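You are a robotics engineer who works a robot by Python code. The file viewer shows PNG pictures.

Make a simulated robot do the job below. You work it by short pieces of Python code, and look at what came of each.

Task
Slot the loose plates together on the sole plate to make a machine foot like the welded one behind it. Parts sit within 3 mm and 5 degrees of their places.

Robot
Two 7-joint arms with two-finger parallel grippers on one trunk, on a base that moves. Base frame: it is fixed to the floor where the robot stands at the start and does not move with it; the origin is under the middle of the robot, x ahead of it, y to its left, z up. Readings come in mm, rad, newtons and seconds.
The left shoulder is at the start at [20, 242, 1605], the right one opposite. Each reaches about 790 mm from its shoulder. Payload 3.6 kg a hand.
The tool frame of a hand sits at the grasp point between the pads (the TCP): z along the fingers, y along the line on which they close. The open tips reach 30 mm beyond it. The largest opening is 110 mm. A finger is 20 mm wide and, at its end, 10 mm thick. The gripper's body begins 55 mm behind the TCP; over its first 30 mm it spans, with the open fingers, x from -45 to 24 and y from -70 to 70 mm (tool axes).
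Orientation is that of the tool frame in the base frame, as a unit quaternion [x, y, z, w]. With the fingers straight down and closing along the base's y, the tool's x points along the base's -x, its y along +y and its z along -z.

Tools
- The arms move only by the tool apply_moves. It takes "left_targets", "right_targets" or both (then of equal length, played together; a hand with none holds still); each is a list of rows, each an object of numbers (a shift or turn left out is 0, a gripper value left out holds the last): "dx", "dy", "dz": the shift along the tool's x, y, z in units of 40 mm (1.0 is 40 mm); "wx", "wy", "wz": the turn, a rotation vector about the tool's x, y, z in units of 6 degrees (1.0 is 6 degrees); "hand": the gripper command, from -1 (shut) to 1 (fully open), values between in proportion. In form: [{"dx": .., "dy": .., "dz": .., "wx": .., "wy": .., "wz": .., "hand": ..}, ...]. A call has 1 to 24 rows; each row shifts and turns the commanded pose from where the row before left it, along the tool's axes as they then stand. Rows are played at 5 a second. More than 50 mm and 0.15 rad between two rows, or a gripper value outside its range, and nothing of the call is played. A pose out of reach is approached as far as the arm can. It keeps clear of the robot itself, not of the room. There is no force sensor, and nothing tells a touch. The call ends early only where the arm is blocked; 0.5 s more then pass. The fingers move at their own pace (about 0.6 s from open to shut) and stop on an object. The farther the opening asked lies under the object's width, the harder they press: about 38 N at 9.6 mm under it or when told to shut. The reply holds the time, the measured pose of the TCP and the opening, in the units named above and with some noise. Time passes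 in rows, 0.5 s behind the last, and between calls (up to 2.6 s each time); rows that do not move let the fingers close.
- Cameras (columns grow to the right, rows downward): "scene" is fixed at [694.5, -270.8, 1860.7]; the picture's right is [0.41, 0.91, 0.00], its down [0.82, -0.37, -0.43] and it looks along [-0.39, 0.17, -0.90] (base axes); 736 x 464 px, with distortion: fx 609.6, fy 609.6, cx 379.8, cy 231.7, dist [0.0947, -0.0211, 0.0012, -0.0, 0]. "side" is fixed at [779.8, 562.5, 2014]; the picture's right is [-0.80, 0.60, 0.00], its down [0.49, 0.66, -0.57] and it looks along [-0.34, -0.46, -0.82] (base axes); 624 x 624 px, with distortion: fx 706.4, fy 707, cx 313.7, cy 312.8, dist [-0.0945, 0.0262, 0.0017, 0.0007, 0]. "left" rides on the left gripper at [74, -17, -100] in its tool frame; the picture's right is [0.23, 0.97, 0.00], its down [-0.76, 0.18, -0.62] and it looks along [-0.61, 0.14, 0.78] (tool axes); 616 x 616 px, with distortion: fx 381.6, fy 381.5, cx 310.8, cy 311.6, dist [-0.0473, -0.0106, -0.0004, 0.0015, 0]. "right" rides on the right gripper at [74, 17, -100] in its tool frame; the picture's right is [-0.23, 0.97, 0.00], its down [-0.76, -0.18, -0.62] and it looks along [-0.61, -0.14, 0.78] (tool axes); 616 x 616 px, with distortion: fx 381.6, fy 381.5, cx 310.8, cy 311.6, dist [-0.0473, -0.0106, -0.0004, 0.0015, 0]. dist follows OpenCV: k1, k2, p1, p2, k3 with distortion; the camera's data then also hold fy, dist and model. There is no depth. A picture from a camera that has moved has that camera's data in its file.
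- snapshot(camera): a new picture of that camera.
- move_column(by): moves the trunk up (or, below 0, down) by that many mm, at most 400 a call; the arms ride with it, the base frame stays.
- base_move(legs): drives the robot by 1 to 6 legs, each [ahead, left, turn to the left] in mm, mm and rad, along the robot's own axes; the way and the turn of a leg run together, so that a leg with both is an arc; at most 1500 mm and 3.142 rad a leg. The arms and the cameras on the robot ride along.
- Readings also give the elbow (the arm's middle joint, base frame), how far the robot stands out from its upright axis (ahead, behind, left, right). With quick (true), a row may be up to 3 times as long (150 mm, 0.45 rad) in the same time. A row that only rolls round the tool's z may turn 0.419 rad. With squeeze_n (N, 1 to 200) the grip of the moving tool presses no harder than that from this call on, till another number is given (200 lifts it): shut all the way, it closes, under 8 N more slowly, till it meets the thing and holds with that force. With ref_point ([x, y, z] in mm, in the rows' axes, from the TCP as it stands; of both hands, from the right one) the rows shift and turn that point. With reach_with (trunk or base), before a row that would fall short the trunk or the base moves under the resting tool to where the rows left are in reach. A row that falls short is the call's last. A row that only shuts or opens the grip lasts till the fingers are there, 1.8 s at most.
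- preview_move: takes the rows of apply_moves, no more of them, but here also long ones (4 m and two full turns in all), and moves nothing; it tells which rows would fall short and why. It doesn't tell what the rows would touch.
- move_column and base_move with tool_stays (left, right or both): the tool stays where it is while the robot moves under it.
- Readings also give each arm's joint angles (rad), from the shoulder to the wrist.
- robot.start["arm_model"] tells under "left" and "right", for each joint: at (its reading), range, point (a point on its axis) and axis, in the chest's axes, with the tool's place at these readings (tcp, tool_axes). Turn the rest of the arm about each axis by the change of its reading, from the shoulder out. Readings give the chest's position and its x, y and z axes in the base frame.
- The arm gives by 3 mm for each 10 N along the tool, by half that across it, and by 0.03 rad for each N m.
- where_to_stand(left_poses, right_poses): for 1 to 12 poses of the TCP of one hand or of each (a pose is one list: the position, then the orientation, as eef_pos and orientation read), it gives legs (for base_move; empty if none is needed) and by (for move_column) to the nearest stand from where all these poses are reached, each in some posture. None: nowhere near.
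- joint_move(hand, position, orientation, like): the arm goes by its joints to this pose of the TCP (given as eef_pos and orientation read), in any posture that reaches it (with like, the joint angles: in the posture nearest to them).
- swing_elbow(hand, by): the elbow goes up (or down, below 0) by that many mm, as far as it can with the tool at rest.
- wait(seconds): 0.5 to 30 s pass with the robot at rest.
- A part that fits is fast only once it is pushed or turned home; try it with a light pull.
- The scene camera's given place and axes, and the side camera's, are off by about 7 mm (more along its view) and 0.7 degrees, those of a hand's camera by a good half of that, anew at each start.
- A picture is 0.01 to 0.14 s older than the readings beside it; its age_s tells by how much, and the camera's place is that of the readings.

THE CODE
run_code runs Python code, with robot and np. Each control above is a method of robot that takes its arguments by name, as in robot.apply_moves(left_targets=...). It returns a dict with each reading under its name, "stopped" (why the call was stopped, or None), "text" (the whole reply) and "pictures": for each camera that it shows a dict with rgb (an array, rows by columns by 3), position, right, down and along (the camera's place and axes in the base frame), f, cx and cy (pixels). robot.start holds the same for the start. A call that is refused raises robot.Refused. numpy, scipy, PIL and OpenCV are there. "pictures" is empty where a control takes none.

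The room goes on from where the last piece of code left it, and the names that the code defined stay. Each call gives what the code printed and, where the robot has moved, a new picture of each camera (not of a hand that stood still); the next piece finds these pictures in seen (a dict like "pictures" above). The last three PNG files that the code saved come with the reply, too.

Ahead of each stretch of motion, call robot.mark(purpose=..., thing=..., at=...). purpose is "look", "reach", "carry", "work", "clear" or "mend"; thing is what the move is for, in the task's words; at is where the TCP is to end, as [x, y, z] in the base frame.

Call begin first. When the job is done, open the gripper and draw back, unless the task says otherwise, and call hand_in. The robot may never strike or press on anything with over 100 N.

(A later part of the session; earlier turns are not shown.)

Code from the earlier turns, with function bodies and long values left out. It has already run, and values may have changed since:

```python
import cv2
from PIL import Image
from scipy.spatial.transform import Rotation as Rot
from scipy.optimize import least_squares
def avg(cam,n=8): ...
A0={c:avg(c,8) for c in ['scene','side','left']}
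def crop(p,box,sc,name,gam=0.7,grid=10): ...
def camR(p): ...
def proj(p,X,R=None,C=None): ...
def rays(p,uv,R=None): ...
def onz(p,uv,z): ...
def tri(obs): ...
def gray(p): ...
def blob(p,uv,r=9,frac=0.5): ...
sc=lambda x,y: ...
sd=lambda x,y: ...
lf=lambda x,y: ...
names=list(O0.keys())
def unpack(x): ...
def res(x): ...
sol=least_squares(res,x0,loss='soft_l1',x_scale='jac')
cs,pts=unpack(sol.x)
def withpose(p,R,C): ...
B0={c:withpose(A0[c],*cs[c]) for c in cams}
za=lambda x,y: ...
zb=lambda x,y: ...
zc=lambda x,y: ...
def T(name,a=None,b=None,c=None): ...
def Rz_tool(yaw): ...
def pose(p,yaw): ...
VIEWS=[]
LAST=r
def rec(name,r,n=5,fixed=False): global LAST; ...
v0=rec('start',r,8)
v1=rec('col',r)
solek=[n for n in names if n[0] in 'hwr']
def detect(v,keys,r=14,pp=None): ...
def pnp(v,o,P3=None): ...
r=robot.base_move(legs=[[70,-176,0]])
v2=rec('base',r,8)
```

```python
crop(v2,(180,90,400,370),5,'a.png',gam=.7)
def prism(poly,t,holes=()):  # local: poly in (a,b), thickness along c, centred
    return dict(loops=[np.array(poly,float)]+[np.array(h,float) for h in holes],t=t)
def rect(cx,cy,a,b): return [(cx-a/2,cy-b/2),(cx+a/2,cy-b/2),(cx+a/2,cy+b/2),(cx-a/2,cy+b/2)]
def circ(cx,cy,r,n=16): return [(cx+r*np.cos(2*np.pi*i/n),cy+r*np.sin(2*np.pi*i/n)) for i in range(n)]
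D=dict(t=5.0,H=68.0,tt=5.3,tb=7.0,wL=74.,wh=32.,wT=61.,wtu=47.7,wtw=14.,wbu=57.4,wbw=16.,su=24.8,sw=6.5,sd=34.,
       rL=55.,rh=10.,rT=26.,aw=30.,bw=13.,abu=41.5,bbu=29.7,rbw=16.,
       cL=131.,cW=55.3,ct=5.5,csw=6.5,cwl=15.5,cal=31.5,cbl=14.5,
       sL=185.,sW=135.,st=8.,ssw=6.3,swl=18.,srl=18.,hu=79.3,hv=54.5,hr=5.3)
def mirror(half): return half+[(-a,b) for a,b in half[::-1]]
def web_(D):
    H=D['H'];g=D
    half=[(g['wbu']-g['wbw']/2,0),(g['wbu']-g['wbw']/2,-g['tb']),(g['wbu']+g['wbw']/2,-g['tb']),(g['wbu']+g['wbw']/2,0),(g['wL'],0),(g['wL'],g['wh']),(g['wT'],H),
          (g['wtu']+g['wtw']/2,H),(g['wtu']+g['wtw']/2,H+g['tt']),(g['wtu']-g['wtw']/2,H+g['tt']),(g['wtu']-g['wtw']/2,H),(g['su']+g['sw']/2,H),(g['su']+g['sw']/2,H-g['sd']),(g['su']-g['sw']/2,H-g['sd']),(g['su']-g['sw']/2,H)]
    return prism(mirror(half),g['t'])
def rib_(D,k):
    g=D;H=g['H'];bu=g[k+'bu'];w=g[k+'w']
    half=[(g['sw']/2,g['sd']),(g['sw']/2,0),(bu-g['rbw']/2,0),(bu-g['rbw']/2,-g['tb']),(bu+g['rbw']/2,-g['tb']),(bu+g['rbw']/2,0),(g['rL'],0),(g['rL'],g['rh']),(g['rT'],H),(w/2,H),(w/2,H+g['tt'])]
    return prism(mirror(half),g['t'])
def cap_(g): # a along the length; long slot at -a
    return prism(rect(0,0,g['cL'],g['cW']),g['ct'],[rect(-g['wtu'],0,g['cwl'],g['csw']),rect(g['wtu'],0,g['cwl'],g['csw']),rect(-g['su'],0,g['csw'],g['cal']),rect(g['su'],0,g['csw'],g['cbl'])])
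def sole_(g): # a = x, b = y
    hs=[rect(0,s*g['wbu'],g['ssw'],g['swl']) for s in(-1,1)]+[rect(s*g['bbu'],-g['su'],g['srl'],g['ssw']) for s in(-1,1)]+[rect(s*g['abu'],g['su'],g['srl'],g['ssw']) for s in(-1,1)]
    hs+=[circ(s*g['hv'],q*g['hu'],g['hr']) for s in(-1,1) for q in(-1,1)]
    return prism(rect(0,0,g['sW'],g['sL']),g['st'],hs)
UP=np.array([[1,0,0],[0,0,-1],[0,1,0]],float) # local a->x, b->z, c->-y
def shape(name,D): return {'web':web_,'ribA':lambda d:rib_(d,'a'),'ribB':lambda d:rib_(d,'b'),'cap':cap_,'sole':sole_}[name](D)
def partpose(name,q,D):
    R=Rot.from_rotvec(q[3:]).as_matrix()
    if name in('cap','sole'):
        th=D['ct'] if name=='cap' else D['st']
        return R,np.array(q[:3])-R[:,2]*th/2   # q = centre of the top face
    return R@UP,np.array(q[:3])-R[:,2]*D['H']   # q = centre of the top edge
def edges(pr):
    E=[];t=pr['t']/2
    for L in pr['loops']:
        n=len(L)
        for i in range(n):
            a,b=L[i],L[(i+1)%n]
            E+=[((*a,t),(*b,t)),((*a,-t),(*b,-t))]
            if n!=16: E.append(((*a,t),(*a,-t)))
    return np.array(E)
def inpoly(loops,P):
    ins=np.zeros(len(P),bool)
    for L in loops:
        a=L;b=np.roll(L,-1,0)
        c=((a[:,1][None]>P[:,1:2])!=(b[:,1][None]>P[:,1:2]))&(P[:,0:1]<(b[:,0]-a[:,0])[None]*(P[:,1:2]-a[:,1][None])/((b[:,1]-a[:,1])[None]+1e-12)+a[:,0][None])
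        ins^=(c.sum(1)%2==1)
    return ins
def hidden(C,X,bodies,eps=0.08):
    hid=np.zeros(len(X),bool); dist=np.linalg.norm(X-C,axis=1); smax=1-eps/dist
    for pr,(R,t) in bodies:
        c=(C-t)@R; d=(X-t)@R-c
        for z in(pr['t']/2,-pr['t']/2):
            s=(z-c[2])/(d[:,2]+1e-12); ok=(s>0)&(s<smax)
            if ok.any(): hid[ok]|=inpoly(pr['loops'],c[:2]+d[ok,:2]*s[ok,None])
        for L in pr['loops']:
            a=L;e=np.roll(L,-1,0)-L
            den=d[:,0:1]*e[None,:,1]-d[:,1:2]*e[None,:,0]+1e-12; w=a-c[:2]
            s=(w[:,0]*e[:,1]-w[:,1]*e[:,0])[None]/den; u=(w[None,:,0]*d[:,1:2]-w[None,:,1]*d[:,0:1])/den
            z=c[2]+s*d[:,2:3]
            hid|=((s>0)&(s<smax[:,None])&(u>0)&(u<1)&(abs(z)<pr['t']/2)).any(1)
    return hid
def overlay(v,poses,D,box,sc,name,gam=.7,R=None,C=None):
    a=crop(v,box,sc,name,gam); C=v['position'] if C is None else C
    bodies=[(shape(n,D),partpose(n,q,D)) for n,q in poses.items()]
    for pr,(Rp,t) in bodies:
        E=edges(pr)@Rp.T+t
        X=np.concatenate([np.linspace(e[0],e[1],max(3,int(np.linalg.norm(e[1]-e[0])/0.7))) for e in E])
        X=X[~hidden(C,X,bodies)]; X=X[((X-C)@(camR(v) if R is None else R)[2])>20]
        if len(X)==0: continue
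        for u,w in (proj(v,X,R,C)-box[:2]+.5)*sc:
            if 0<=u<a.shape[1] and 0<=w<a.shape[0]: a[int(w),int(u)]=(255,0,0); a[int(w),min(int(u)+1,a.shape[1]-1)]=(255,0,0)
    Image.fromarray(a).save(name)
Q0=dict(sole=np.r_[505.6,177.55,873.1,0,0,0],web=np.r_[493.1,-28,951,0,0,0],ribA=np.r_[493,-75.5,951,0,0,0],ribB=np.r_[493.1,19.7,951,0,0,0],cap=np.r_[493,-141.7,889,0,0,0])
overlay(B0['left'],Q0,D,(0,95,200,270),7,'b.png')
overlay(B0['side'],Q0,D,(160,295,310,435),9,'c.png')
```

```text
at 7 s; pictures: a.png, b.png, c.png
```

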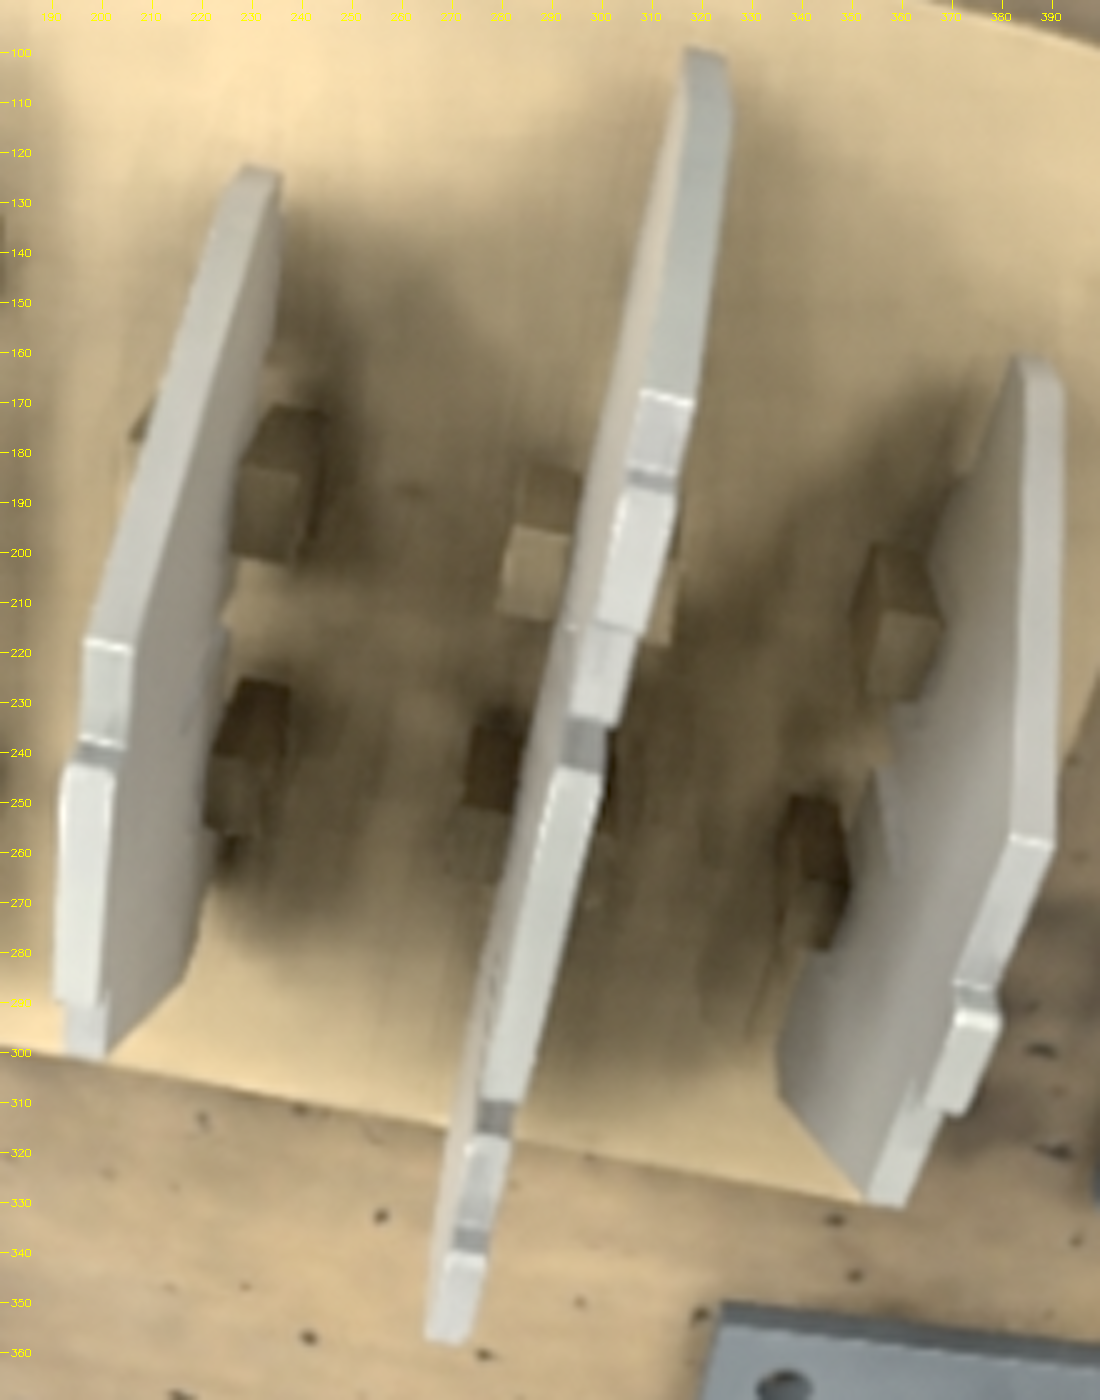

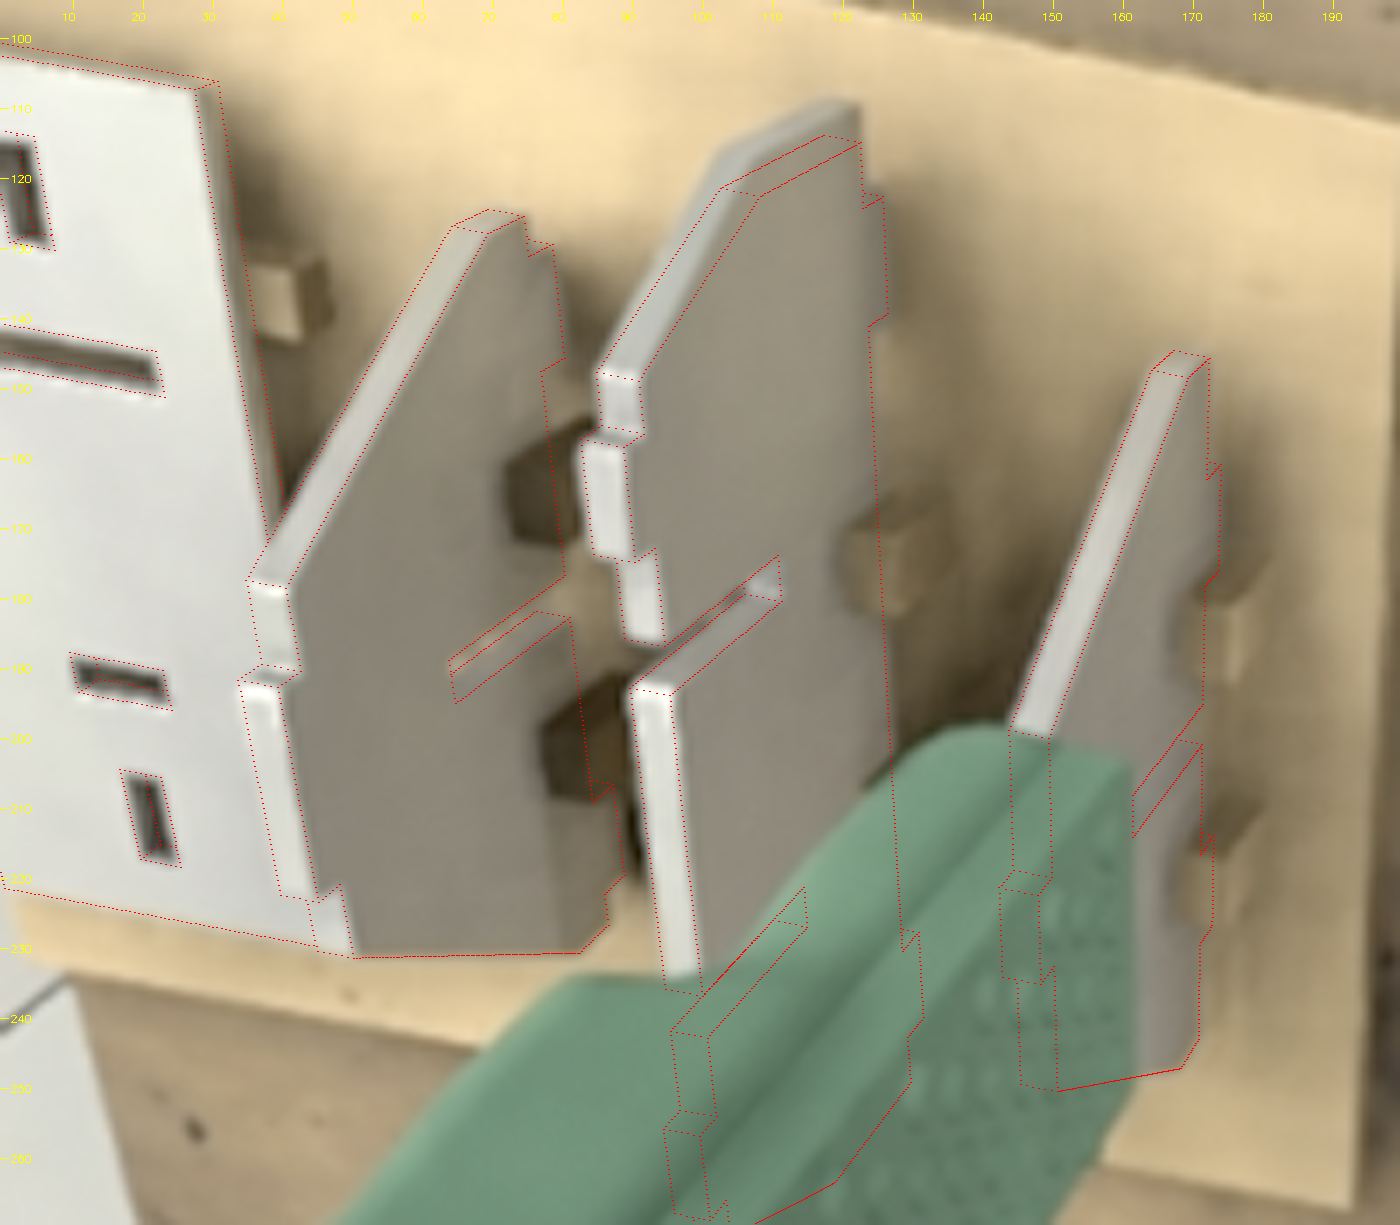

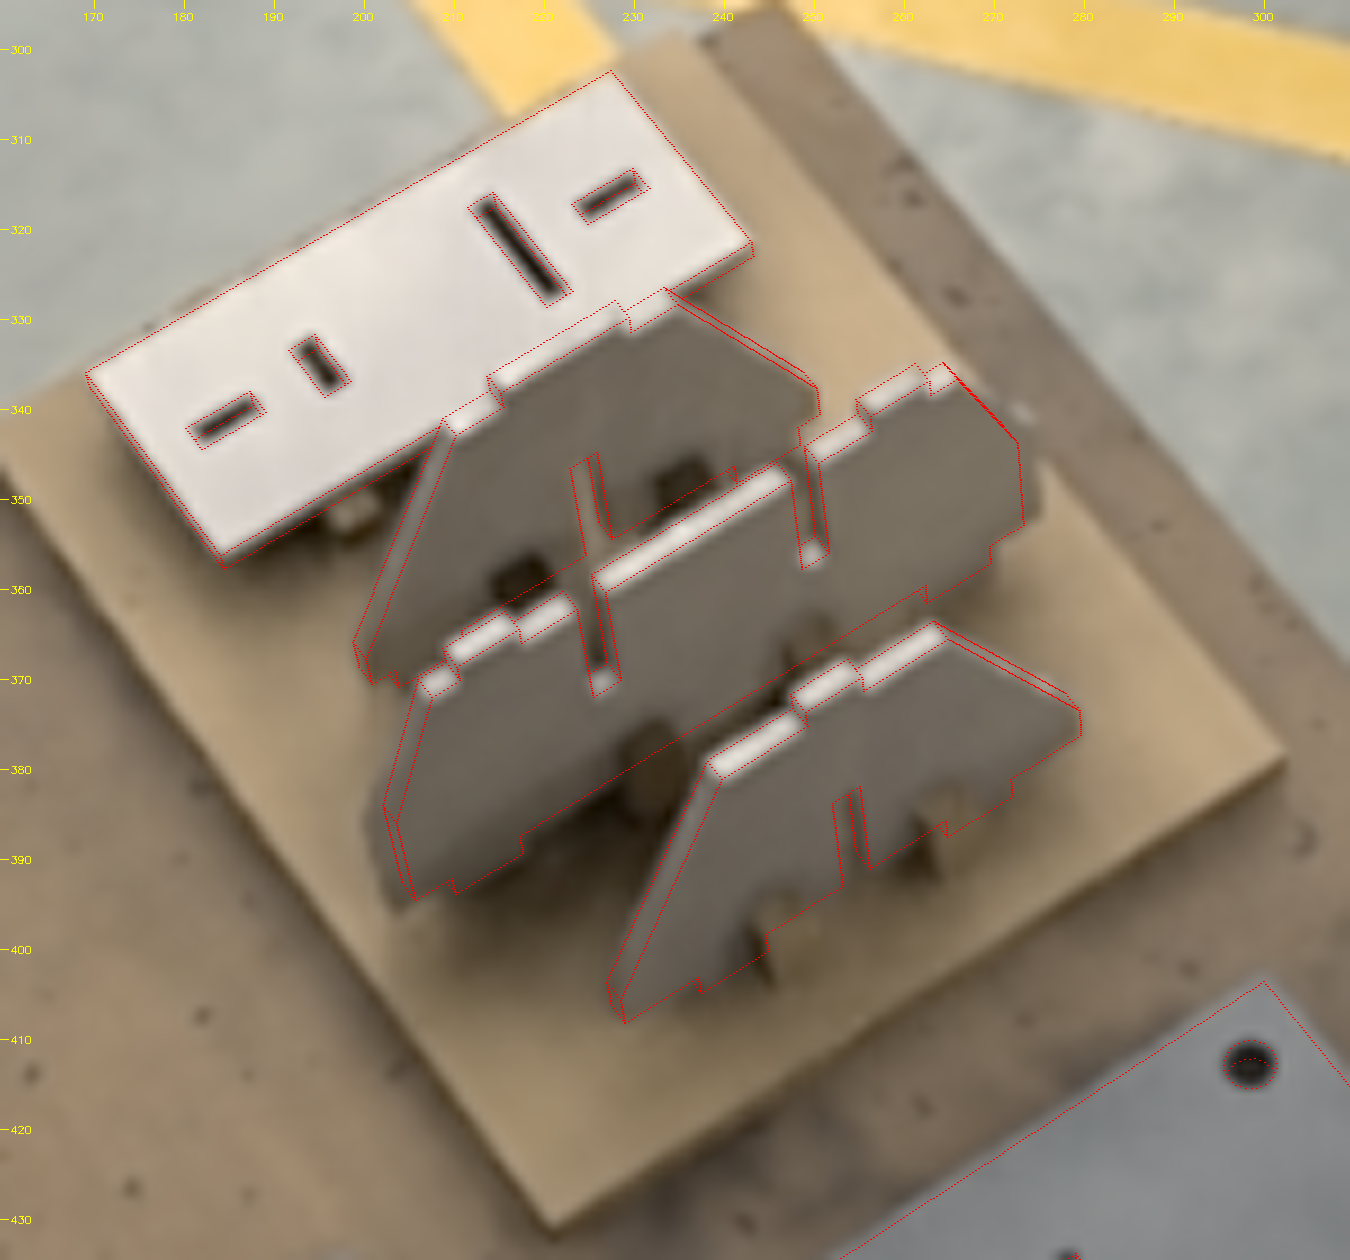

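```python
from scipy.ndimage import map_coordinates
def nomR():
    a=np.radians(13.17); al=np.array([-0.6073,0.1421,0.7817]); al/=np.linalg.norm(al)
    ri=np.array([np.sin(a),np.cos(a),0]); ri-=al*(ri@al); ri/=np.linalg.norm(ri); return np.array([ri,np.cross(al,ri),al])
RN=nomR(); CN=np.array([73.5,-17.2,-100.])
def toolpose(v,X):
    d=X.get('dv_'+v['name'],np.zeros(6))
    return Rot.from_rotvec(d[3:]).as_matrix()@Rot.from_quat(v['quat']).as_matrix(), v['tcp']+d[:3]
def handeye(X):
    h=X['he']; return RN@Rot.from_rotvec(h[3:]).as_matrix().T, CN+h[:3]
def campose(v,X):
    if v.get('fixed'):
        d=X[v['fixed']]; R0=camR(A0[v['fixed']]); return Rot.from_rotvec(d[3:]).as_matrix()@R0, A0[v['fixed']]['position']+d[:3]@R0
    Rt,t=toolpose(v,X); Rc,c=handeye(X); return Rc@Rt.T, t+Rt@c
DK=list(D.keys())
def dims(X): return dict(zip(DK,X['D']))
VB={}
def bodypose(v,n,key,X,Dd):
    R,t=partpose(n,X[key],Dd)
    if key.startswith('in_'):   # held: pose given in a frame riding with the tool (x ahead, z up at default orientation)
        Rt,tt=toolpose(VB[v['hand']] if v.get('fixed') else v,X); M=Rt@np.diag([-1.,1,-1]); return M@R,M@t+tt
    return R,t
def greenmask(v):
    a=cv2.GaussianBlur(v['f32'].astype(np.float32),(0,0),0.8); m=(a[...,1]>a[...,0]*1.16+2)&(a[...,1]>a[...,2]*1.10+1)
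    m=cv2.morphologyEx(m.astype(np.uint8),cv2.MORPH_OPEN,np.ones((3,3))); m=cv2.morphologyEx(m,cv2.MORPH_CLOSE,np.ones((7,7)))
    m=cv2.dilate(m,np.ones((9,9) if not v.get('fixed') else (7,7)))
    if not v.get('fixed'):
        cv2.fillPoly(m,[np.array([(0,325),(40,330),(40,345),(300,388),(616,420),(616,616),(0,616)])],1)
    for b in v.get('excl',[]): cv2.fillPoly(m,[np.array(b,np.int32)],1)
    return m>0
def measure(v,X,rng=2.5,step=2.0,minsep=2.6,gmin=4):
    Dd=dims(X); R,C=campose(v,X)
    if 'mask' not in v: v['mask']=greenmask(v)
    bodies=[(shape(n,Dd),bodypose(v,n,k,X,Dd)) for n,k in v['parts'].items()]
    h,w=v['mask'].shape; S=[]
    for bi,(pr,(Rp,t)) in enumerate(bodies):
        E=edges(pr)@Rp.T+t
        zc=(E-C)@R[2]; U=proj(v,E.reshape(-1,3),R,C).reshape(-1,2,2)
        for ei in range(len(E)):
            if zc[ei].min()<25: continue
            L=np.linalg.norm(U[ei,1]-U[ei,0])
            if L>900: continue
            n=max(1,int(L/0.7)); s=(np.arange(n)+.5)/n
            S.append(np.c_[np.full(n,bi),np.full(n,ei),s,E[ei,0]+s[:,None]*(E[ei,1]-E[ei,0]),np.tile((E[ei,1]-E[ei,0])/np.linalg.norm(E[ei,1]-E[ei,0]),(n,1)),np.minimum(s,1-s)*L,np.full(n,L)])
    S=np.concatenate(S); c=(S[:,3:6]-C)@R.T; S=S[np.hypot(c[:,0],c[:,1])/c[:,2]<1.25]
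    U=proj(v,S[:,3:6],R,C); ok=(U[:,0]>4)&(U[:,0]<w-5)&(U[:,1]>4)&(U[:,1]<h-5); S=S[ok];U=U[ok]
    ok=~v['mask'][U[:,1].round().astype(int),U[:,0].round().astype(int)]; S=S[ok];U=U[ok]
    ok=~hidden(C,S[:,3:6],bodies); S=S[ok];U=U[ok]
    Tn=proj(v,S[:,3:6]+0.1*S[:,6:9],R,C)-U; Tn/=np.linalg.norm(Tn,axis=1)[:,None]; N=np.c_[-Tn[:,1],Tn[:,0]]
    from scipy.spatial import cKDTree
    tr=cKDTree(U); eid=S[:,0]*1000+S[:,1]; keep=[]
    k=max(1,int(step/0.7))
    for i in range(0,len(S),k):
        nb=np.array(tr.query_ball_point(U[i],minsep)); nb=nb[eid[nb]!=eid[i]]
        if len(nb):
            d=U[nb]-U[i]; par=abs(Tn[nb]@Tn[i])>0.9
            if ((abs(d@N[i])>0.6)&(abs(d@Tn[i])<1.3)).any() and not (par.all() and (abs(d@N[i])<0.8).all()): continue
        keep.append(i)
    S=S[keep];U=U[keep];N=N[keep];Tn=Tn[keep]
    o=np.arange(-rng-1,rng+1.01,0.125); im=v.get('lin')
    if im is None:
        from scipy.ndimage import spline_filter
        im=v['lin']=[spline_filter((v['f32'][...,c]/255)**GAM,3) for c in range(3)]
    prof=np.zeros((len(S),len(o),3))
    for dt in(-.6,0,.6):
        Pp=U[:,None]+N[:,None]*o[None,:,None]+Tn[:,None]*dt
        for c in range(3): prof[...,c]+=map_coordinates(im[c],[Pp[...,1],Pp[...,0]],order=3,prefilter=False)/3
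    g=np.linalg.norm(prof[:,8:]-prof[:,:-8],axis=2); oo=o[4:-4]
    mid=np.clip(prof.mean(2)[:,4:-4],1e-4,1); gs=g*255/GAM*mid**(1/GAM-1)
    ispk=np.zeros_like(g,bool); ispk[:,1:-1]=(g[:,1:-1]>g[:,:-2])&(g[:,1:-1]>=g[:,2:])&(abs(oo[1:-1])<=rng)
    score=np.where(ispk,g*np.exp(-0.5*(oo/(rng*0.7))**2),0); j=score.argmax(1); ii=np.arange(len(S)); ok=(score[ii,j]>0)&(gs[ii,j]>gmin)
    j=np.clip(j,1,g.shape[1]-2); a,b,c=g[ii,j-1],g[ii,j],g[ii,j+1]; off=oo[j]+0.125*0.5*(a-c)/(a-2*b+c-1e-12)
    wt=np.clip(gs[ii,j]/20,0.25,1)
    v['M']=dict(bi=S[ok,0].astype(int),ei=S[ok,1].astype(int),s=S[ok,2],U=(U+N*off[:,None])[ok],N=N[ok],w=wt[ok])
def vres(v,X,cache):
    M=v['M']; R,C=campose(v,X); Dd=dims(X); Pw=np.zeros((len(M['s']),3))
    for bi,(n,k) in enumerate(v['parts'].items()):
        m=M['bi']==bi
        if not m.any(): continue
        kk=(n,X['D'].tobytes())
        if kk not in cache: cache[kk]=edges(shape(n,Dd))
        E=cache[kk][M['ei'][m]]; Rp,t=bodypose(v,n,k,X,Dd)
        Pw[m]=(E[:,0]+M['s'][m,None]*(E[:,1]-E[:,0]))@Rp.T+t
    return ((proj(v,Pw,R,C)-M['U'])*M['N']).sum(1)
def deps(v):
    d={'D'}|set(v['parts'].values())
    if v.get('fixed'):
        d.add(v['fixed'])
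        if v.get('hand'): d.add('dv_'+v['hand'])
    else: d|={'he','dv_'+v['name']}
    return d
EXTRA=[]  # (deps, fn)
def solve(X,views,free,iters=3,sig=0.5):
    free=[k for k in free if k in X]; idx={};n=0
    for k in free: idx[k]=n; n+=len(X[k])
    for it in range(iters):
        Hh=np.zeros((n,n)); g=np.zeros(n); cache={}
        blocks=[(deps(v),(lambda X,v=v:vres(v,X,cache)),v) for v in views]+[(d,f,None) for d,f in EXTRA]
        for d,f,v in blocks:
            ks=[k for k in free if k in d]
            if not ks: continue
            r0=f(X); cols=[];J=[]
            for k in ks:
                for i in range(len(X[k])):
                    e=1e-3 if (k=='D' or i<3 or len(X[k])!=6) else 1e-5
                    Y=dict(X); Y[k]=X[k].copy(); Y[k][i]+=e; J.append((f(Y)-r0)/e); cols.append(idx[k]+i)
            J=np.array(J).T
            w=np.ones(len(r0)) if v is None else v['M']['w']/(sig*(1.3 if v.get('fixed') else 1))**2/(1+(r0/0.3)**2)
            Hh[np.ix_(cols,cols)]+=J.T@(J*w[:,None]); g[cols]+=J.T@(w*r0)
        for k in free:
            m,s=PRI[k]; sl=slice(idx[k],idx[k]+len(m)); Hh[sl,sl]+=np.diag(1/s**2); g[sl]+=(X[k]-m)/s**2
        dx=-np.linalg.solve(Hh,g)
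        for k in free: X[k]=X[k]+dx[idx[k]:idx[k]+len(X[k])]
    sd=np.sqrt(np.diag(np.linalg.inv(Hh)))
    return {k:sd[idx[k]:idx[k]+len(X[k])] for k in free}
GAM=1.0
D['wL']=78.5; D['t']=4.8; D['csw']=5.5; D['ssw']=5.5; D['sw']=5.8; D['swl']=17;D['srl']=17; D['cwl']=14.5;D['cal']=30.5; D['cbl']=14
X={'D':np.array([D[k] for k in DK]),'he':np.zeros(6),'scene':sol.x[:6].copy(),'side':sol.x[6:12].copy()}
s6=lambda a,b:np.r_[np.ones(3)*a,np.ones(3)*b]
PRI={'D':(X['D'].copy(),np.ones(len(DK))*2),'he':(np.zeros(6),s6(2.5,.005)),'scene':(np.zeros(6),np.r_[4,4,7,.007,.007,.007]),'side':(np.zeros(6),np.r_[4,4,7,.007,.007,.007])}
for n,q in Q0.items():
    X[n]=q.copy(); PRI[n]=(q.copy(),np.r_[20,20,20,.0005,.0005,.05] if n in('sole','cap') else np.r_[20,20,20,.03,.01,.03])
def addview(v,parts,sp=0.6,sr=0.0012):
    v['parts']=dict(parts); VB[v['name']]=v
    if not v.get('fixed'): X['dv_'+v['name']]=np.zeros(6); PRI['dv_'+v['name']]=(np.zeros(6),s6(sp,sr))
allp={n:n for n in Q0}
fs=dict(A0['scene']);fs.update(fixed='scene',name='scene0'); fd=dict(A0['side']);fd.update(fixed='side',name='side0')
for v in(fs,fd,v0,v1,v2): addview(v,allp)
# start the hand-eye from the point fit
Rt=Rot.from_quat(v0['quat']).as_matrix(); X['he']=np.r_[Rt.T@(cs['left'][1]-v0['tcp'])-CN,Rot.from_matrix((cs['left'][0]@Rt).T@RN).as_rotvec()]
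print(X['he'])
VS=[fs,fd,v0,v1,v2]
def report(views):
    for v in views:
        r=vres(v,X,{}); print(v['name'],len(r),'med|r| %.3f'%np.median(abs(r)),'out %.2f'%np.mean(abs(r)>.7),X.get('dv_'+v['name'],np.zeros(0)).round(4))
np.set_printoptions(suppress=True,linewidth=160)
for rng in(3.5,2.5,1.5,1.2):
    for v in VS: measure(v,X,rng)
    sd_=solve(X,VS,list(X.keys()))
report(VS)
for k in X:
    if k!='D' and not k.startswith('dv'): print(k,X[k].round(4),sd_[k].round(4))
print({k:(round(a,2),round(b,2)) for k,a,b in zip(DK,X['D'].tolist(),sd_['D'].tolist())})
def show(v,box,sc,name,gam=.7,pts_=False):
    R,C=campose(v,X); Dd=dims(X); a=crop(v,box,sc,name,gam)
    bodies=[(shape(n,Dd),bodypose(v,n,k,X,Dd)) for n,k in v['parts'].items()]
    for pr,(Rp,t) in bodies:
        E=edges(pr)@Rp.T+t
        Z=np.concatenate([np.linspace(e[0],e[1],max(3,int(np.linalg.norm(e[1]-e[0])/0.7))) for e in E])
        Z=Z[~hidden(C,Z,bodies)]; c=(Z-C)@R.T; Z=Z[(c[:,2]>20)&(np.hypot(c[:,0],c[:,1])<1.3*c[:,2])]
        if len(Z)==0: continue
        for u,w in (proj(v,Z,R,C)-box[:2]+.5)*sc:
            if 0<=u<a.shape[1]-1 and 0<=w<a.shape[0]: a[int(w),int(u):int(u)+2]=(255,0,0)
    Image.fromarray(a).save(name)
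show(v2,(180,90,400,370),5,'a.png'); show(v1,(185,200,455,390),5,'b.png')
```

```text
[ 0.97793137  1.46201952 -0.7472982   0.00168338  0.00444262  0.00358637]
scene0 1342 med|r| 0.081 out 0.02 []
side0 867 med|r| 0.073 out 0.01 []
start 1774 med|r| 0.094 out 0.01 [-0.1455 -0.2738 -0.3283 -0.0001  0.001  -0.0003]
col 1608 med|r| 0.095 out 0.01 [-0.381  -0.5145  0.185  -0.0003  0.0001  0.0001]
base 2355 med|r| 0.104 out 0.02 [ 0.449   0.9146  0.1187  0.0001 -0.0009 -0.0003]
he [1.2755 2.1616 0.413  0.0041 0.0034 0.0074] [2.0512 1.9794 2.1501 0.001  0.001  0.0025]
scene [ 0.0846  4.2881 -8.2209 -0.0011  0.0023 -0.0012] [2.3365 2.5498 2.858  0.0021 0.0017 0.0023]
side [-1.1349 -3.1825  3.7948  0.0023 -0.0113  0.0034] [2.8456 2.9289 3.1754 0.0023 0.0021 0.0024]
sole [505.5809 176.2314 871.8654  -0.0001  -0.0001  -0.0035] [2.07   1.9941 2.3796 0.0005 0.0005 0.0024]
web [492.4598 -29.2286 949.5178   0.0005   0.0003  -0.0038] [2.0705 1.9733 2.3046 0.0009 0.0023 0.0025]
ribA [492.4987 -76.8389 949.3596  -0.0007   0.0048  -0.0038] [2.0911 1.991  2.3138 0.0011 0.0026 0.0025]
ribB [492.6999  18.2878 949.4472   0.0003   0.0032  -0.0035] [2.0611 1.9645 2.3063 0.0013 0.0023 0.0025]
cap [ 492.1155 -143.3677  887.6711    0.0001   -0.       -0.004 ] [2.1227 2.0379 2.383  0.0005 0.0005 0.0026]
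{'t': (4.9, 0.02), 'H': (69.03, 0.24), 'tt': (6.12, 0.12), 'tb': (6.75, 0.21), 'wL': (79.16, 0.22), 'wh': (33.45, 0.51), 'wT': (61.74, 0.21), 'wtu': (46.95, 0.18), 'wtw': (11.7, 0.18), 'wbu': (57.54, 0.17), 'wbw': (19.04, 0.43), 'su': (24.84, 0.07), 'sw': (6.06, 0.23), 'sd': (34.35, 0.33), 'rL': (55.3, 0.18), 'rh': (11.67, 0.33), 'rT': (25.83, 0.12), 'aw': (29.63, 0.36), 'bw': (11.94, 0.33), 'abu': (41.56, 0.13), 'bbu': (29.71, 0.12), 'rbw': (16.03, 0.73), 'cL': (130.8, 0.39), 'cW': (55.24, 0.17), 'ct': (4.67, 0.13), 'csw': (5.56, 0.06), 'cwl': (15.53, 0.38), 'cal': (30.5, 0.25), 'cbl': (14.1, 1.02), 'sL': (188.55, 0.46), 'sW': (138.87, 0.34), 'st': (0.0, 0.04), 'ssw': (5.22, 0.04), 'swl': (20.08, 0.19), 'srl': (16.04, 0.13), 'hu': (79.36, 0.2), 'hv': (54.53, 0.14), 'hr': (5.28, 0.03)}
at 7 s; pictures: a.png, b.png
```

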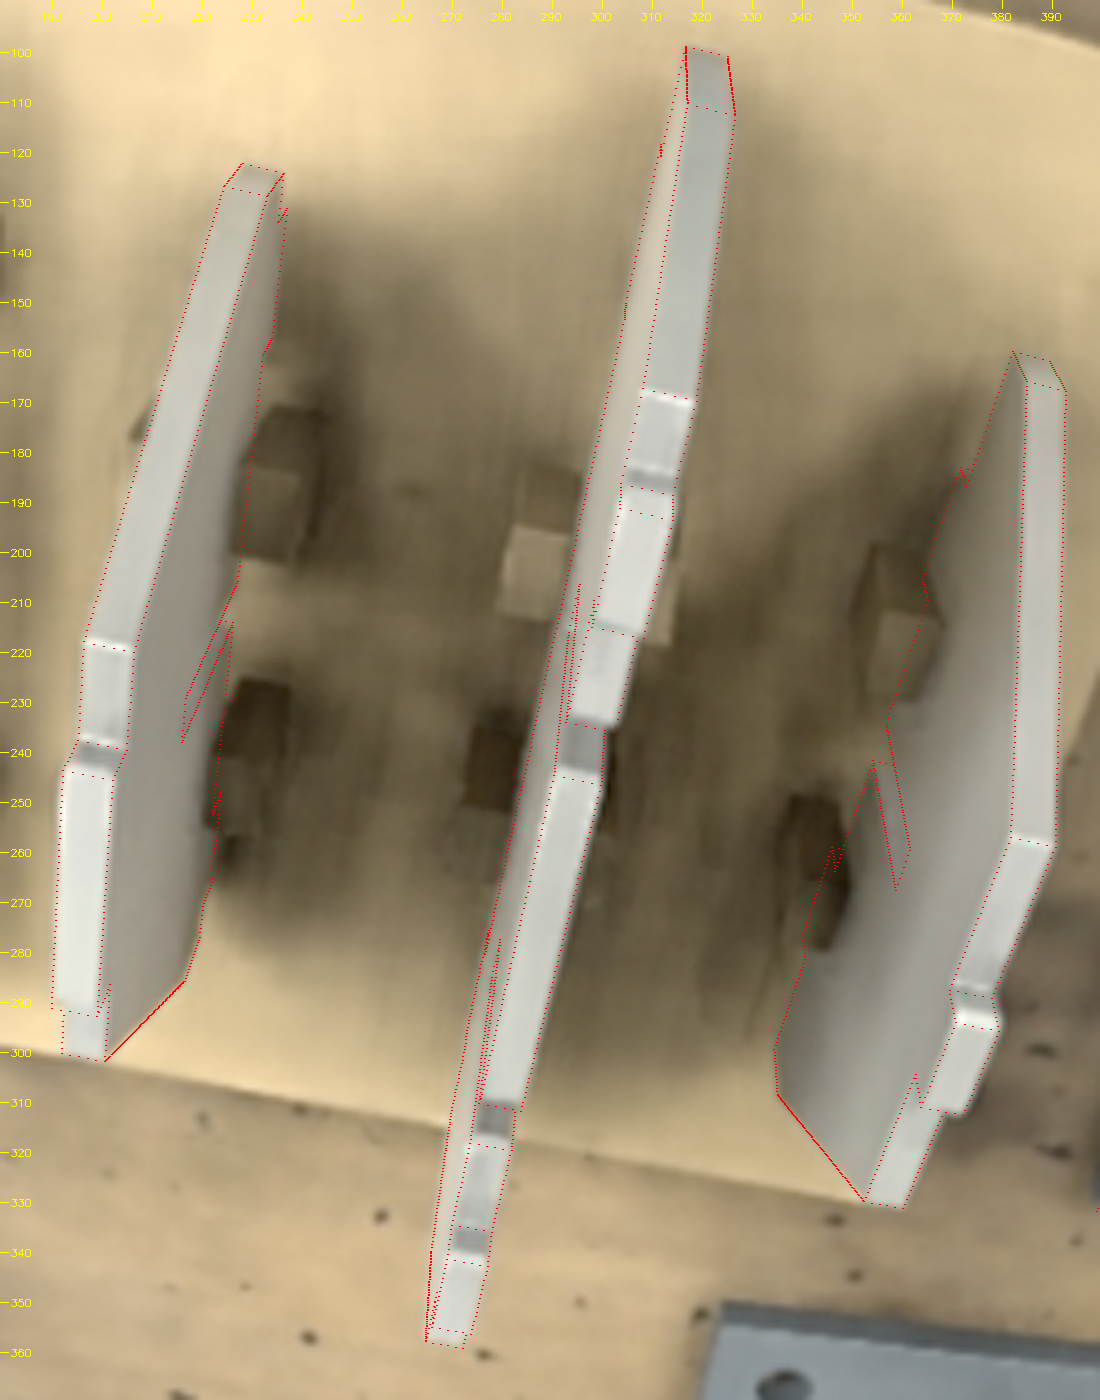

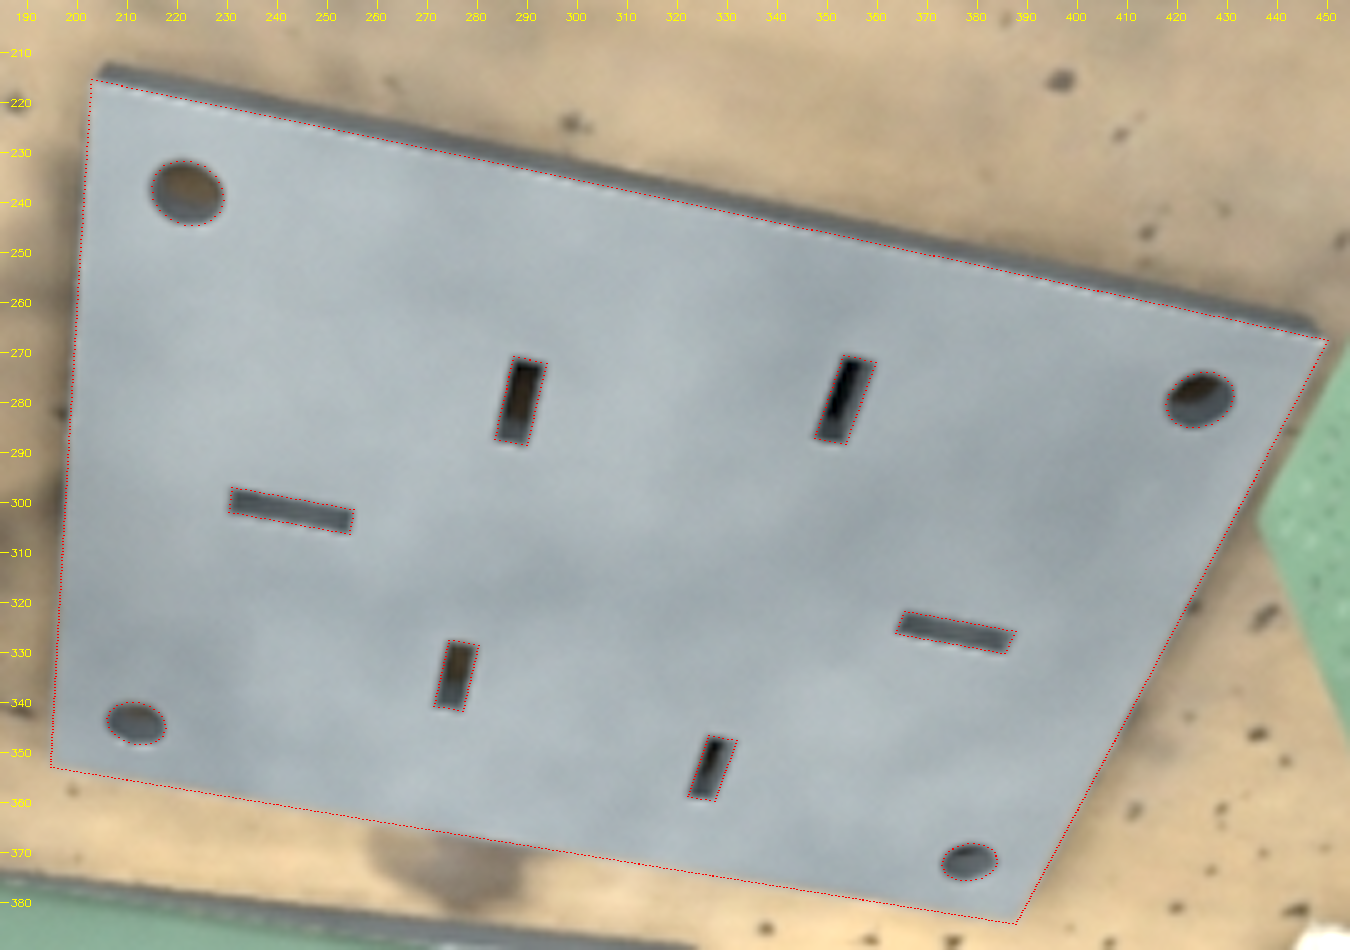

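```python
def setD(**kw):
    X['D']=X['D'].copy()
    for k,a in kw.items():
        X['D'][DK.index(k)]=a; PRI['D'][0][DK.index(k)]=a
PRI['D'][0][:]=X['D']
setD(st=7.,wtw=14.,wtu=47.7,tt=5.,bw=13.,rbw=15,cbl=14)
def fingerpts(v,X,rng=4):
    Rc,c=handeye(X); op=v['open']/2; out=[]
    f=X['fing']
    segs=[]
    for sg in(-1,1):
        segs.append((sg,0,np.linspace(-7,7,12))); segs.append((sg,1,np.linspace(-18,26,24)))
    for sg,kind,ss in segs:
        for s in ss:
            P=fpoint(sg,kind,s,op,f); P2=fpoint(sg,kind,s+.1,op,f)
            U=proj(v,[P,P2],Rc,c); t=U[1]-U[0]; t/=np.linalg.norm(t); n=np.array([-t[1],t[0]]); o=np.arange(-rng-1,rng+1.01,.125)
            pp=U[0]+n*o[:,None]; pr=np.stack([np.mean([map_coordinates(v['f32'][...,k],[(pp+t*d)[:,1],(pp+t*d)[:,0]],order=1) for d in(-1,0,1)],0) for k in range(3)],1)
            g=np.linalg.norm(pr[8:]-pr[:-8],axis=1); j=g.argmax(); 
            if g[j]<6 or j<3 or j>len(g)-4: continue
            w=np.clip(g-g[j]*.6,0,None)*(abs(np.arange(len(g))-j)<10); off=(w*o[4:-4]).sum()/w.sum()
            out.append((sg,kind,s,*(U[0]+n*off),*n))
    return np.array(out)
def fpoint(sg,kind,s,op,f):
    # f: tip z, far-edge x, extra half opening
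    return np.array([s,sg*(op+f[2]),f[0]]) if kind==0 else np.array([f[1],sg*(op+f[2]),s])
X['fing']=np.array([30.,-10.,0.]); PRI['fing']=(X['fing'].copy(),np.array([.7,.5,.3]))
FP=[]
def fres(X,rob=True):
    Rc,c=handeye(X); r=[]
    for v,F in FP:
        P=np.array([fpoint(a[0],a[1],a[2],v['open']/2,X['fing']) for a in F]); r.append(((proj(v,P,Rc,c)-F[:,3:5])*F[:,5:7]).sum(1))
    r=np.concatenate(r)
    return np.sign(r)*np.sqrt(2*(np.sqrt(1+(r/.3)**2)-1))*.3/0.8 if rob else r
EXTRA[:]=[({'he','fing'},fres)]
def refit(views,rngs=(2,1.2),free=None,allviews=None):
    global sd_
    for rng in rngs:
        for v in views: measure(v,X,rng)
        sd_=solve(X,allviews or views,free or list(X.keys()))
def dump(keys=None,Dp=True):
    for k in keys or X:
        if k!='D' and not k.startswith('dv'): print(k,X[k].round(4),sd_[k].round(4) if k in sd_ else '')
    if Dp: print({k:round(a,2) for k,a in zip(DK,X['D'].tolist())})
for rng in(7,3):
    FP[:]=[(v,fingerpts(v,X,rng)) for v in(v0,v1,v2)]
    refit(VS,(1.5,))
report(VS); dump()
r=fres(X,False); F=np.concatenate([f for _,f in FP])
for sg in(-1,1):
    for kind in(0,1):
        m=(F[:,0]==sg)&(F[:,1]==kind); print(sg,kind,m.sum(),np.median(r[m]).round(2),np.polyfit(F[m,2],r[m],1).round(3),np.median(abs(r[m])).round(2))
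a=crop(v1,(60,185,560,440),2.8,'a.png',gam=.6); Rc,c=handeye(X)
for sg in(-1,1):
    for P in [fpoint(sg,0,s,54.9,X['fing']) for s in np.arange(-10,10.1,1)]+[fpoint(sg,1,s,54.9,X['fing']) for s in np.arange(-30,30.1,1)]+[np.array([10,sg*54.9,s]) for s in np.arange(-30,30.1,1)]:
        u,w=(proj(v1,P,Rc,c)[0]-(60,185)+.5)*2.8
        if 0<u<a.shape[1] and 0<w<a.shape[0]: a[int(w),int(u):int(u)+2]=(255,0,0)
Image.fromarray(a).save('a.png')
show(v2,(55,60,190,290),6,'b.png')
```

```text
scene0 930 med|r| 0.124 out 0.05 []
side0 466 med|r| 0.128 out 0.03 []
start 1030 med|r| 0.107 out 0.03 [-0.4759 -0.0752 -0.2286 -0.      0.0005 -0.0003]
col 1027 med|r| 0.096 out 0.01 [-0.5185 -0.4868  0.0887  0.0002  0.0005 -0.0005]
base 1868 med|r| 0.120 out 0.05 [ 0.913   0.6285  0.1197  0.0006 -0.0007 -0.0002]
he [-1.2037  2.2539  2.453   0.0054  0.0041  0.0044] [0.6534 0.2493 0.9005 0.001  0.0012 0.0018]
scene [ 0.6978  4.2466 -8.906   0.0026  0.0025  0.0016] [1.7663 2.602  2.4047 0.0026 0.0017 0.0019]
side [ 0.6857 -2.1948  1.26    0.0034 -0.0082  0.0049] [2.8893 3.0909 2.8514 0.0024 0.0022 0.0021]
sole [507.9768 176.6749 868.9492  -0.0003  -0.      -0.0008] [0.8816 0.5069 1.2381 0.0005 0.0005 0.0019]
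web [495.2171 -29.2344 946.9017  -0.0003  -0.0014  -0.0008] [0.8486 0.4682 1.1358 0.001  0.0025 0.0019]
ribA [495.3948 -76.9703 946.7608  -0.0013   0.0008  -0.001 ] [0.8723 0.542  1.1518 0.0012 0.0025 0.002 ]
ribB [495.4239  18.4268 946.7028  -0.001    0.0009  -0.0004] [0.8356 0.4215 1.1389 0.0014 0.0023 0.002 ]
cap [ 495.455  -143.7253  885.0171    0.       -0.       -0.0006] [0.9162 0.6812 1.2451 0.0005 0.0005 0.0021]
fing [29.8316 -9.876   0.1405] [0.6693 0.4871 0.2809]
{'t': 4.91, 'H': 69.12, 'tt': 5.99, 'tb': 6.67, 'wL': 79.21, 'wh': 33.8, 'wT': 61.57, 'wtu': 47.64, 'wtw': 13.83, 'wbu': 57.7, 'wbw': 19.4, 'su': 24.85, 'sw': 6.12, 'sd': 34.35, 'rL': 55.39, 'rh': 11.71, 'rT': 26.02, 'aw': 28.98, 'bw': 12.99, 'abu': 41.58, 'bbu': 29.68, 'rbw': 15.71, 'cL': 131.06, 'cW': 55.41, 'ct': 4.71, 'csw': 5.59, 'cwl': 14.4, 'cal': 30.62, 'cbl': 14.0, 'sL': 188.92, 'sW': 139.03, 'st': 6.97, 'ssw': 5.21, 'swl': 20.27, 'srl': 16.17, 'hu': 79.53, 'hv': 54.58, 'hr': 5.31}
-1 0 36 0.04 [-0.014 -0.516] 0.13
-1 1 70 0.11 [-0.005 -0.036] 0.18
1 0 14 -0.22 [-0.033  0.029] 0.25
1 1 12 0.84 [-0.081  1.398] 1.52
at 7 s; pictures: a.png, b.png
```

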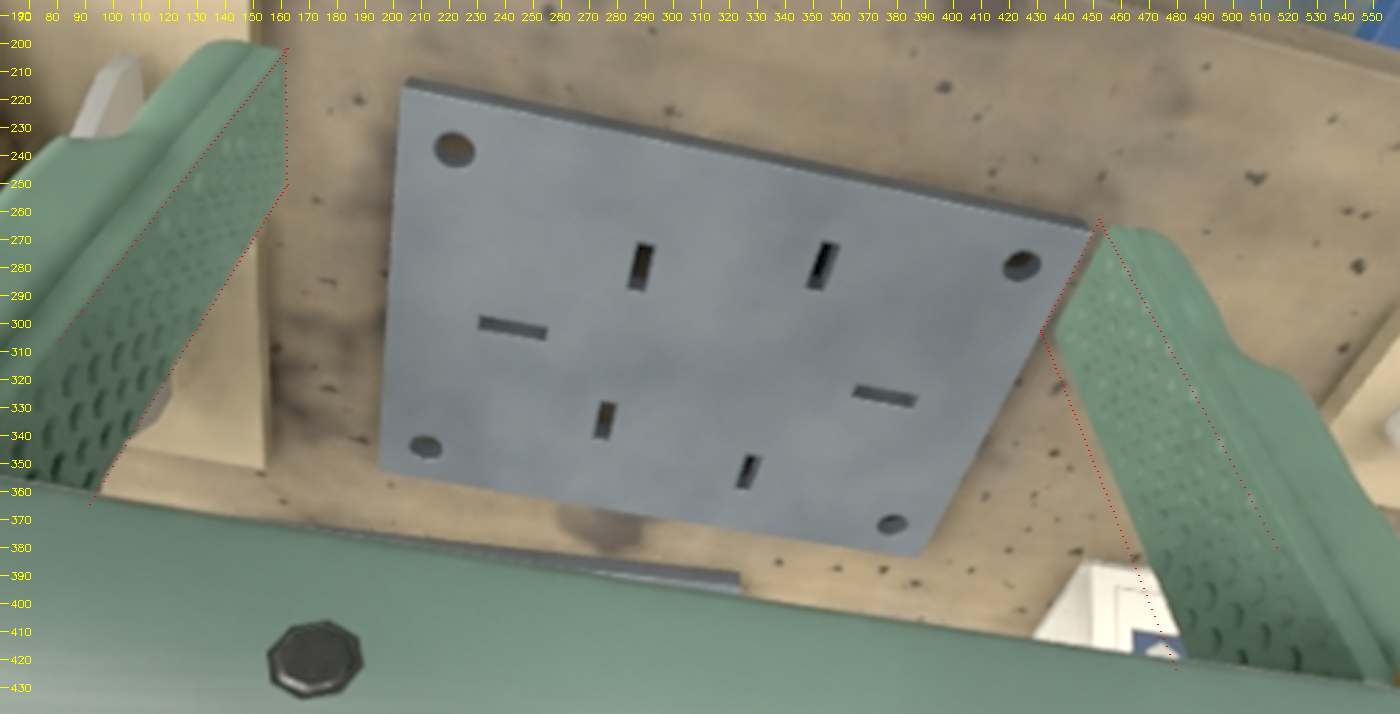

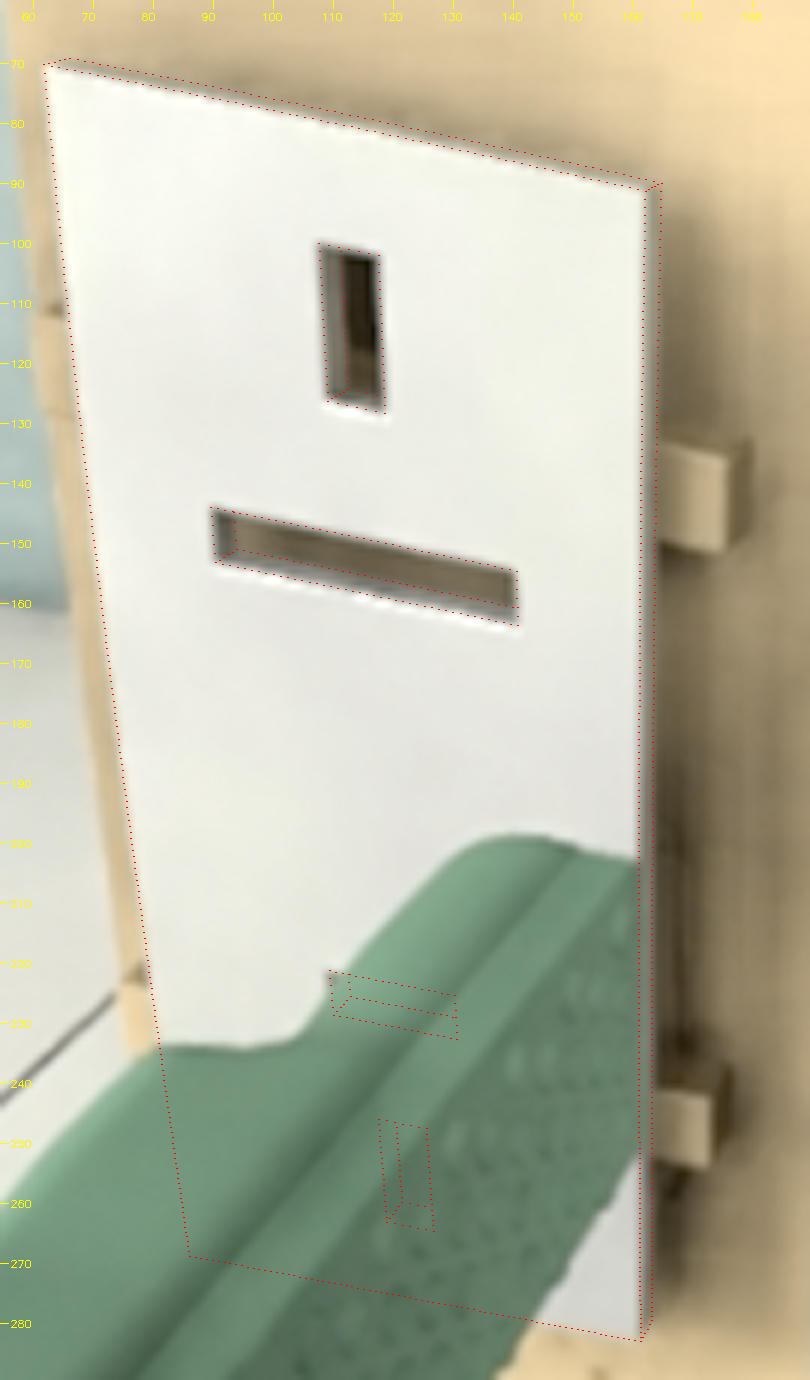

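```python
corn={(-1,10):(161.3,202.5),(-1,-10):(162,250.5),(1,10):(455.8,264.5),(1,-10):(435.5,303.5)}
def f(h):
    Y=dict(X); Y['he']=np.r_[h,X['he'][3:]]; Rc,c=handeye(Y)
    return np.concatenate([proj(v1,[x,sg*54.9,30],Rc,c)[0]-uv for (sg,x),uv in corn.items()])
s=least_squares(f,X['he'][:3]); print(s.x,s.fun.round(2))
def shift_he(h):
    d=h-X['he'][:3]; X['he']=np.r_[h,X['he'][3:]]; dw=np.diag([-1.,1,-1])@d
    for n in Q0: X[n]=X[n]+np.r_[dw,0,0,0]
    for c in('scene','side'): X[c]=X[c]+np.r_[camR(A0[c])@dw,0,0,0]
shift_he(s.x); X['fing']=np.array([30.,-10,0])
for rng in(2.5,2):
    FP[:]=[(v,fingerpts(v,X,rng)) for v in(v0,v1,v2)]
    refit(VS,(1.5,))
report(VS); dump()
def frep():
    r=fres(X,False); F=np.concatenate([f for _,f in FP])
    for sg in(-1,1):
        for kind in(0,1):
            m=(F[:,0]==sg)&(F[:,1]==kind); print(sg,kind,m.sum(),np.median(r[m]).round(2),np.polyfit(F[m,2],r[m],1).round(3),np.median(abs(r[m])).round(2))
frep()
```

```text
[-2.41270289  1.67802749  4.83528714] [ 0.3  -0.74 -0.04  0.99  0.54 -0.88 -0.89  0.75]
scene0 934 med|r| 0.131 out 0.05 []
side0 463 med|r| 0.130 out 0.04 []
start 1033 med|r| 0.105 out 0.02 [-0.4132 -0.0052 -0.2002 -0.0003  0.0004 -0.0003]
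col 1018 med|r| 0.100 out 0.00 [-0.4787 -0.4406  0.1071  0.0002  0.0004 -0.0005]
base 1878 med|r| 0.125 out 0.05 [ 0.7825  0.5599  0.1091  0.0004 -0.0006  0.    ]
he [-2.536   1.5948  4.1213  0.005   0.0045  0.0058] [0.6367 0.2339 0.8913 0.0009 0.0011 0.0014]
scene [-0.3574  5.4019 -7.8234  0.0032  0.0016  0.0007] [1.7218 2.6102 2.4052 0.0026 0.0016 0.0016]
side [-0.1981 -2.0391  2.586   0.0042 -0.008   0.0033] [2.8529 3.0883 2.8436 0.0024 0.0022 0.0019]
sole [509.3558 175.8824 867.2214  -0.0002  -0.      -0.0023] [0.8517 0.4957 1.2312 0.0005 0.0005 0.0015]
web [496.1046 -30.0572 945.1058  -0.0001  -0.0021  -0.0022] [0.8396 0.46   1.1285 0.001  0.0023 0.0015]
ribA [496.4995 -77.8028 944.9581  -0.001    0.0016  -0.0022] [0.8611 0.5352 1.1442 0.0012 0.0024 0.0017]
ribB [496.6709  17.6208 944.9348  -0.001    0.0017  -0.0017] [0.8282 0.4118 1.1309 0.0014 0.0023 0.0017]
cap [ 496.4439 -144.5561  883.2408    0.       -0.       -0.0016] [0.8964 0.6759 1.2385 0.0005 0.0005 0.0018]
fing [29.6608 -9.8074  0.2465] [0.6691 0.4871 0.2814]
{'t': 4.92, 'H': 69.08, 'tt': 6.06, 'tb': 6.63, 'wL': 79.05, 'wh': 33.96, 'wT': 61.28, 'wtu': 47.36, 'wtw': 13.89, 'wbu': 57.63, 'wbw': 19.46, 'su': 24.85, 'sw': 6.1, 'sd': 34.26, 'rL': 55.4, 'rh': 11.7, 'rT': 26.03, 'aw': 28.87, 'bw': 12.8, 'abu': 41.59, 'bbu': 29.65, 'rbw': 15.7, 'cL': 131.02, 'cW': 55.42, 'ct': 4.71, 'csw': 5.59, 'cwl': 14.93, 'cal': 30.6, 'cbl': 14.17, 'sL': 188.95, 'sW': 139.03, 'st': 6.98, 'ssw': 5.22, 'swl': 20.24, 'srl': 16.22, 'hu': 79.53, 'hv': 54.58, 'hr': 5.3}
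-1 0 35 0.06 [-0.024 -0.468] 0.15
-1 1 70 0.1 [-0.002 -0.035] 0.15
1 0 24 -0.02 [-0.01  -0.044] 0.12
1 1 59 0.02 [0.    0.039] 0.13
at 7 s; pictures: none, as the robot has not moved
```

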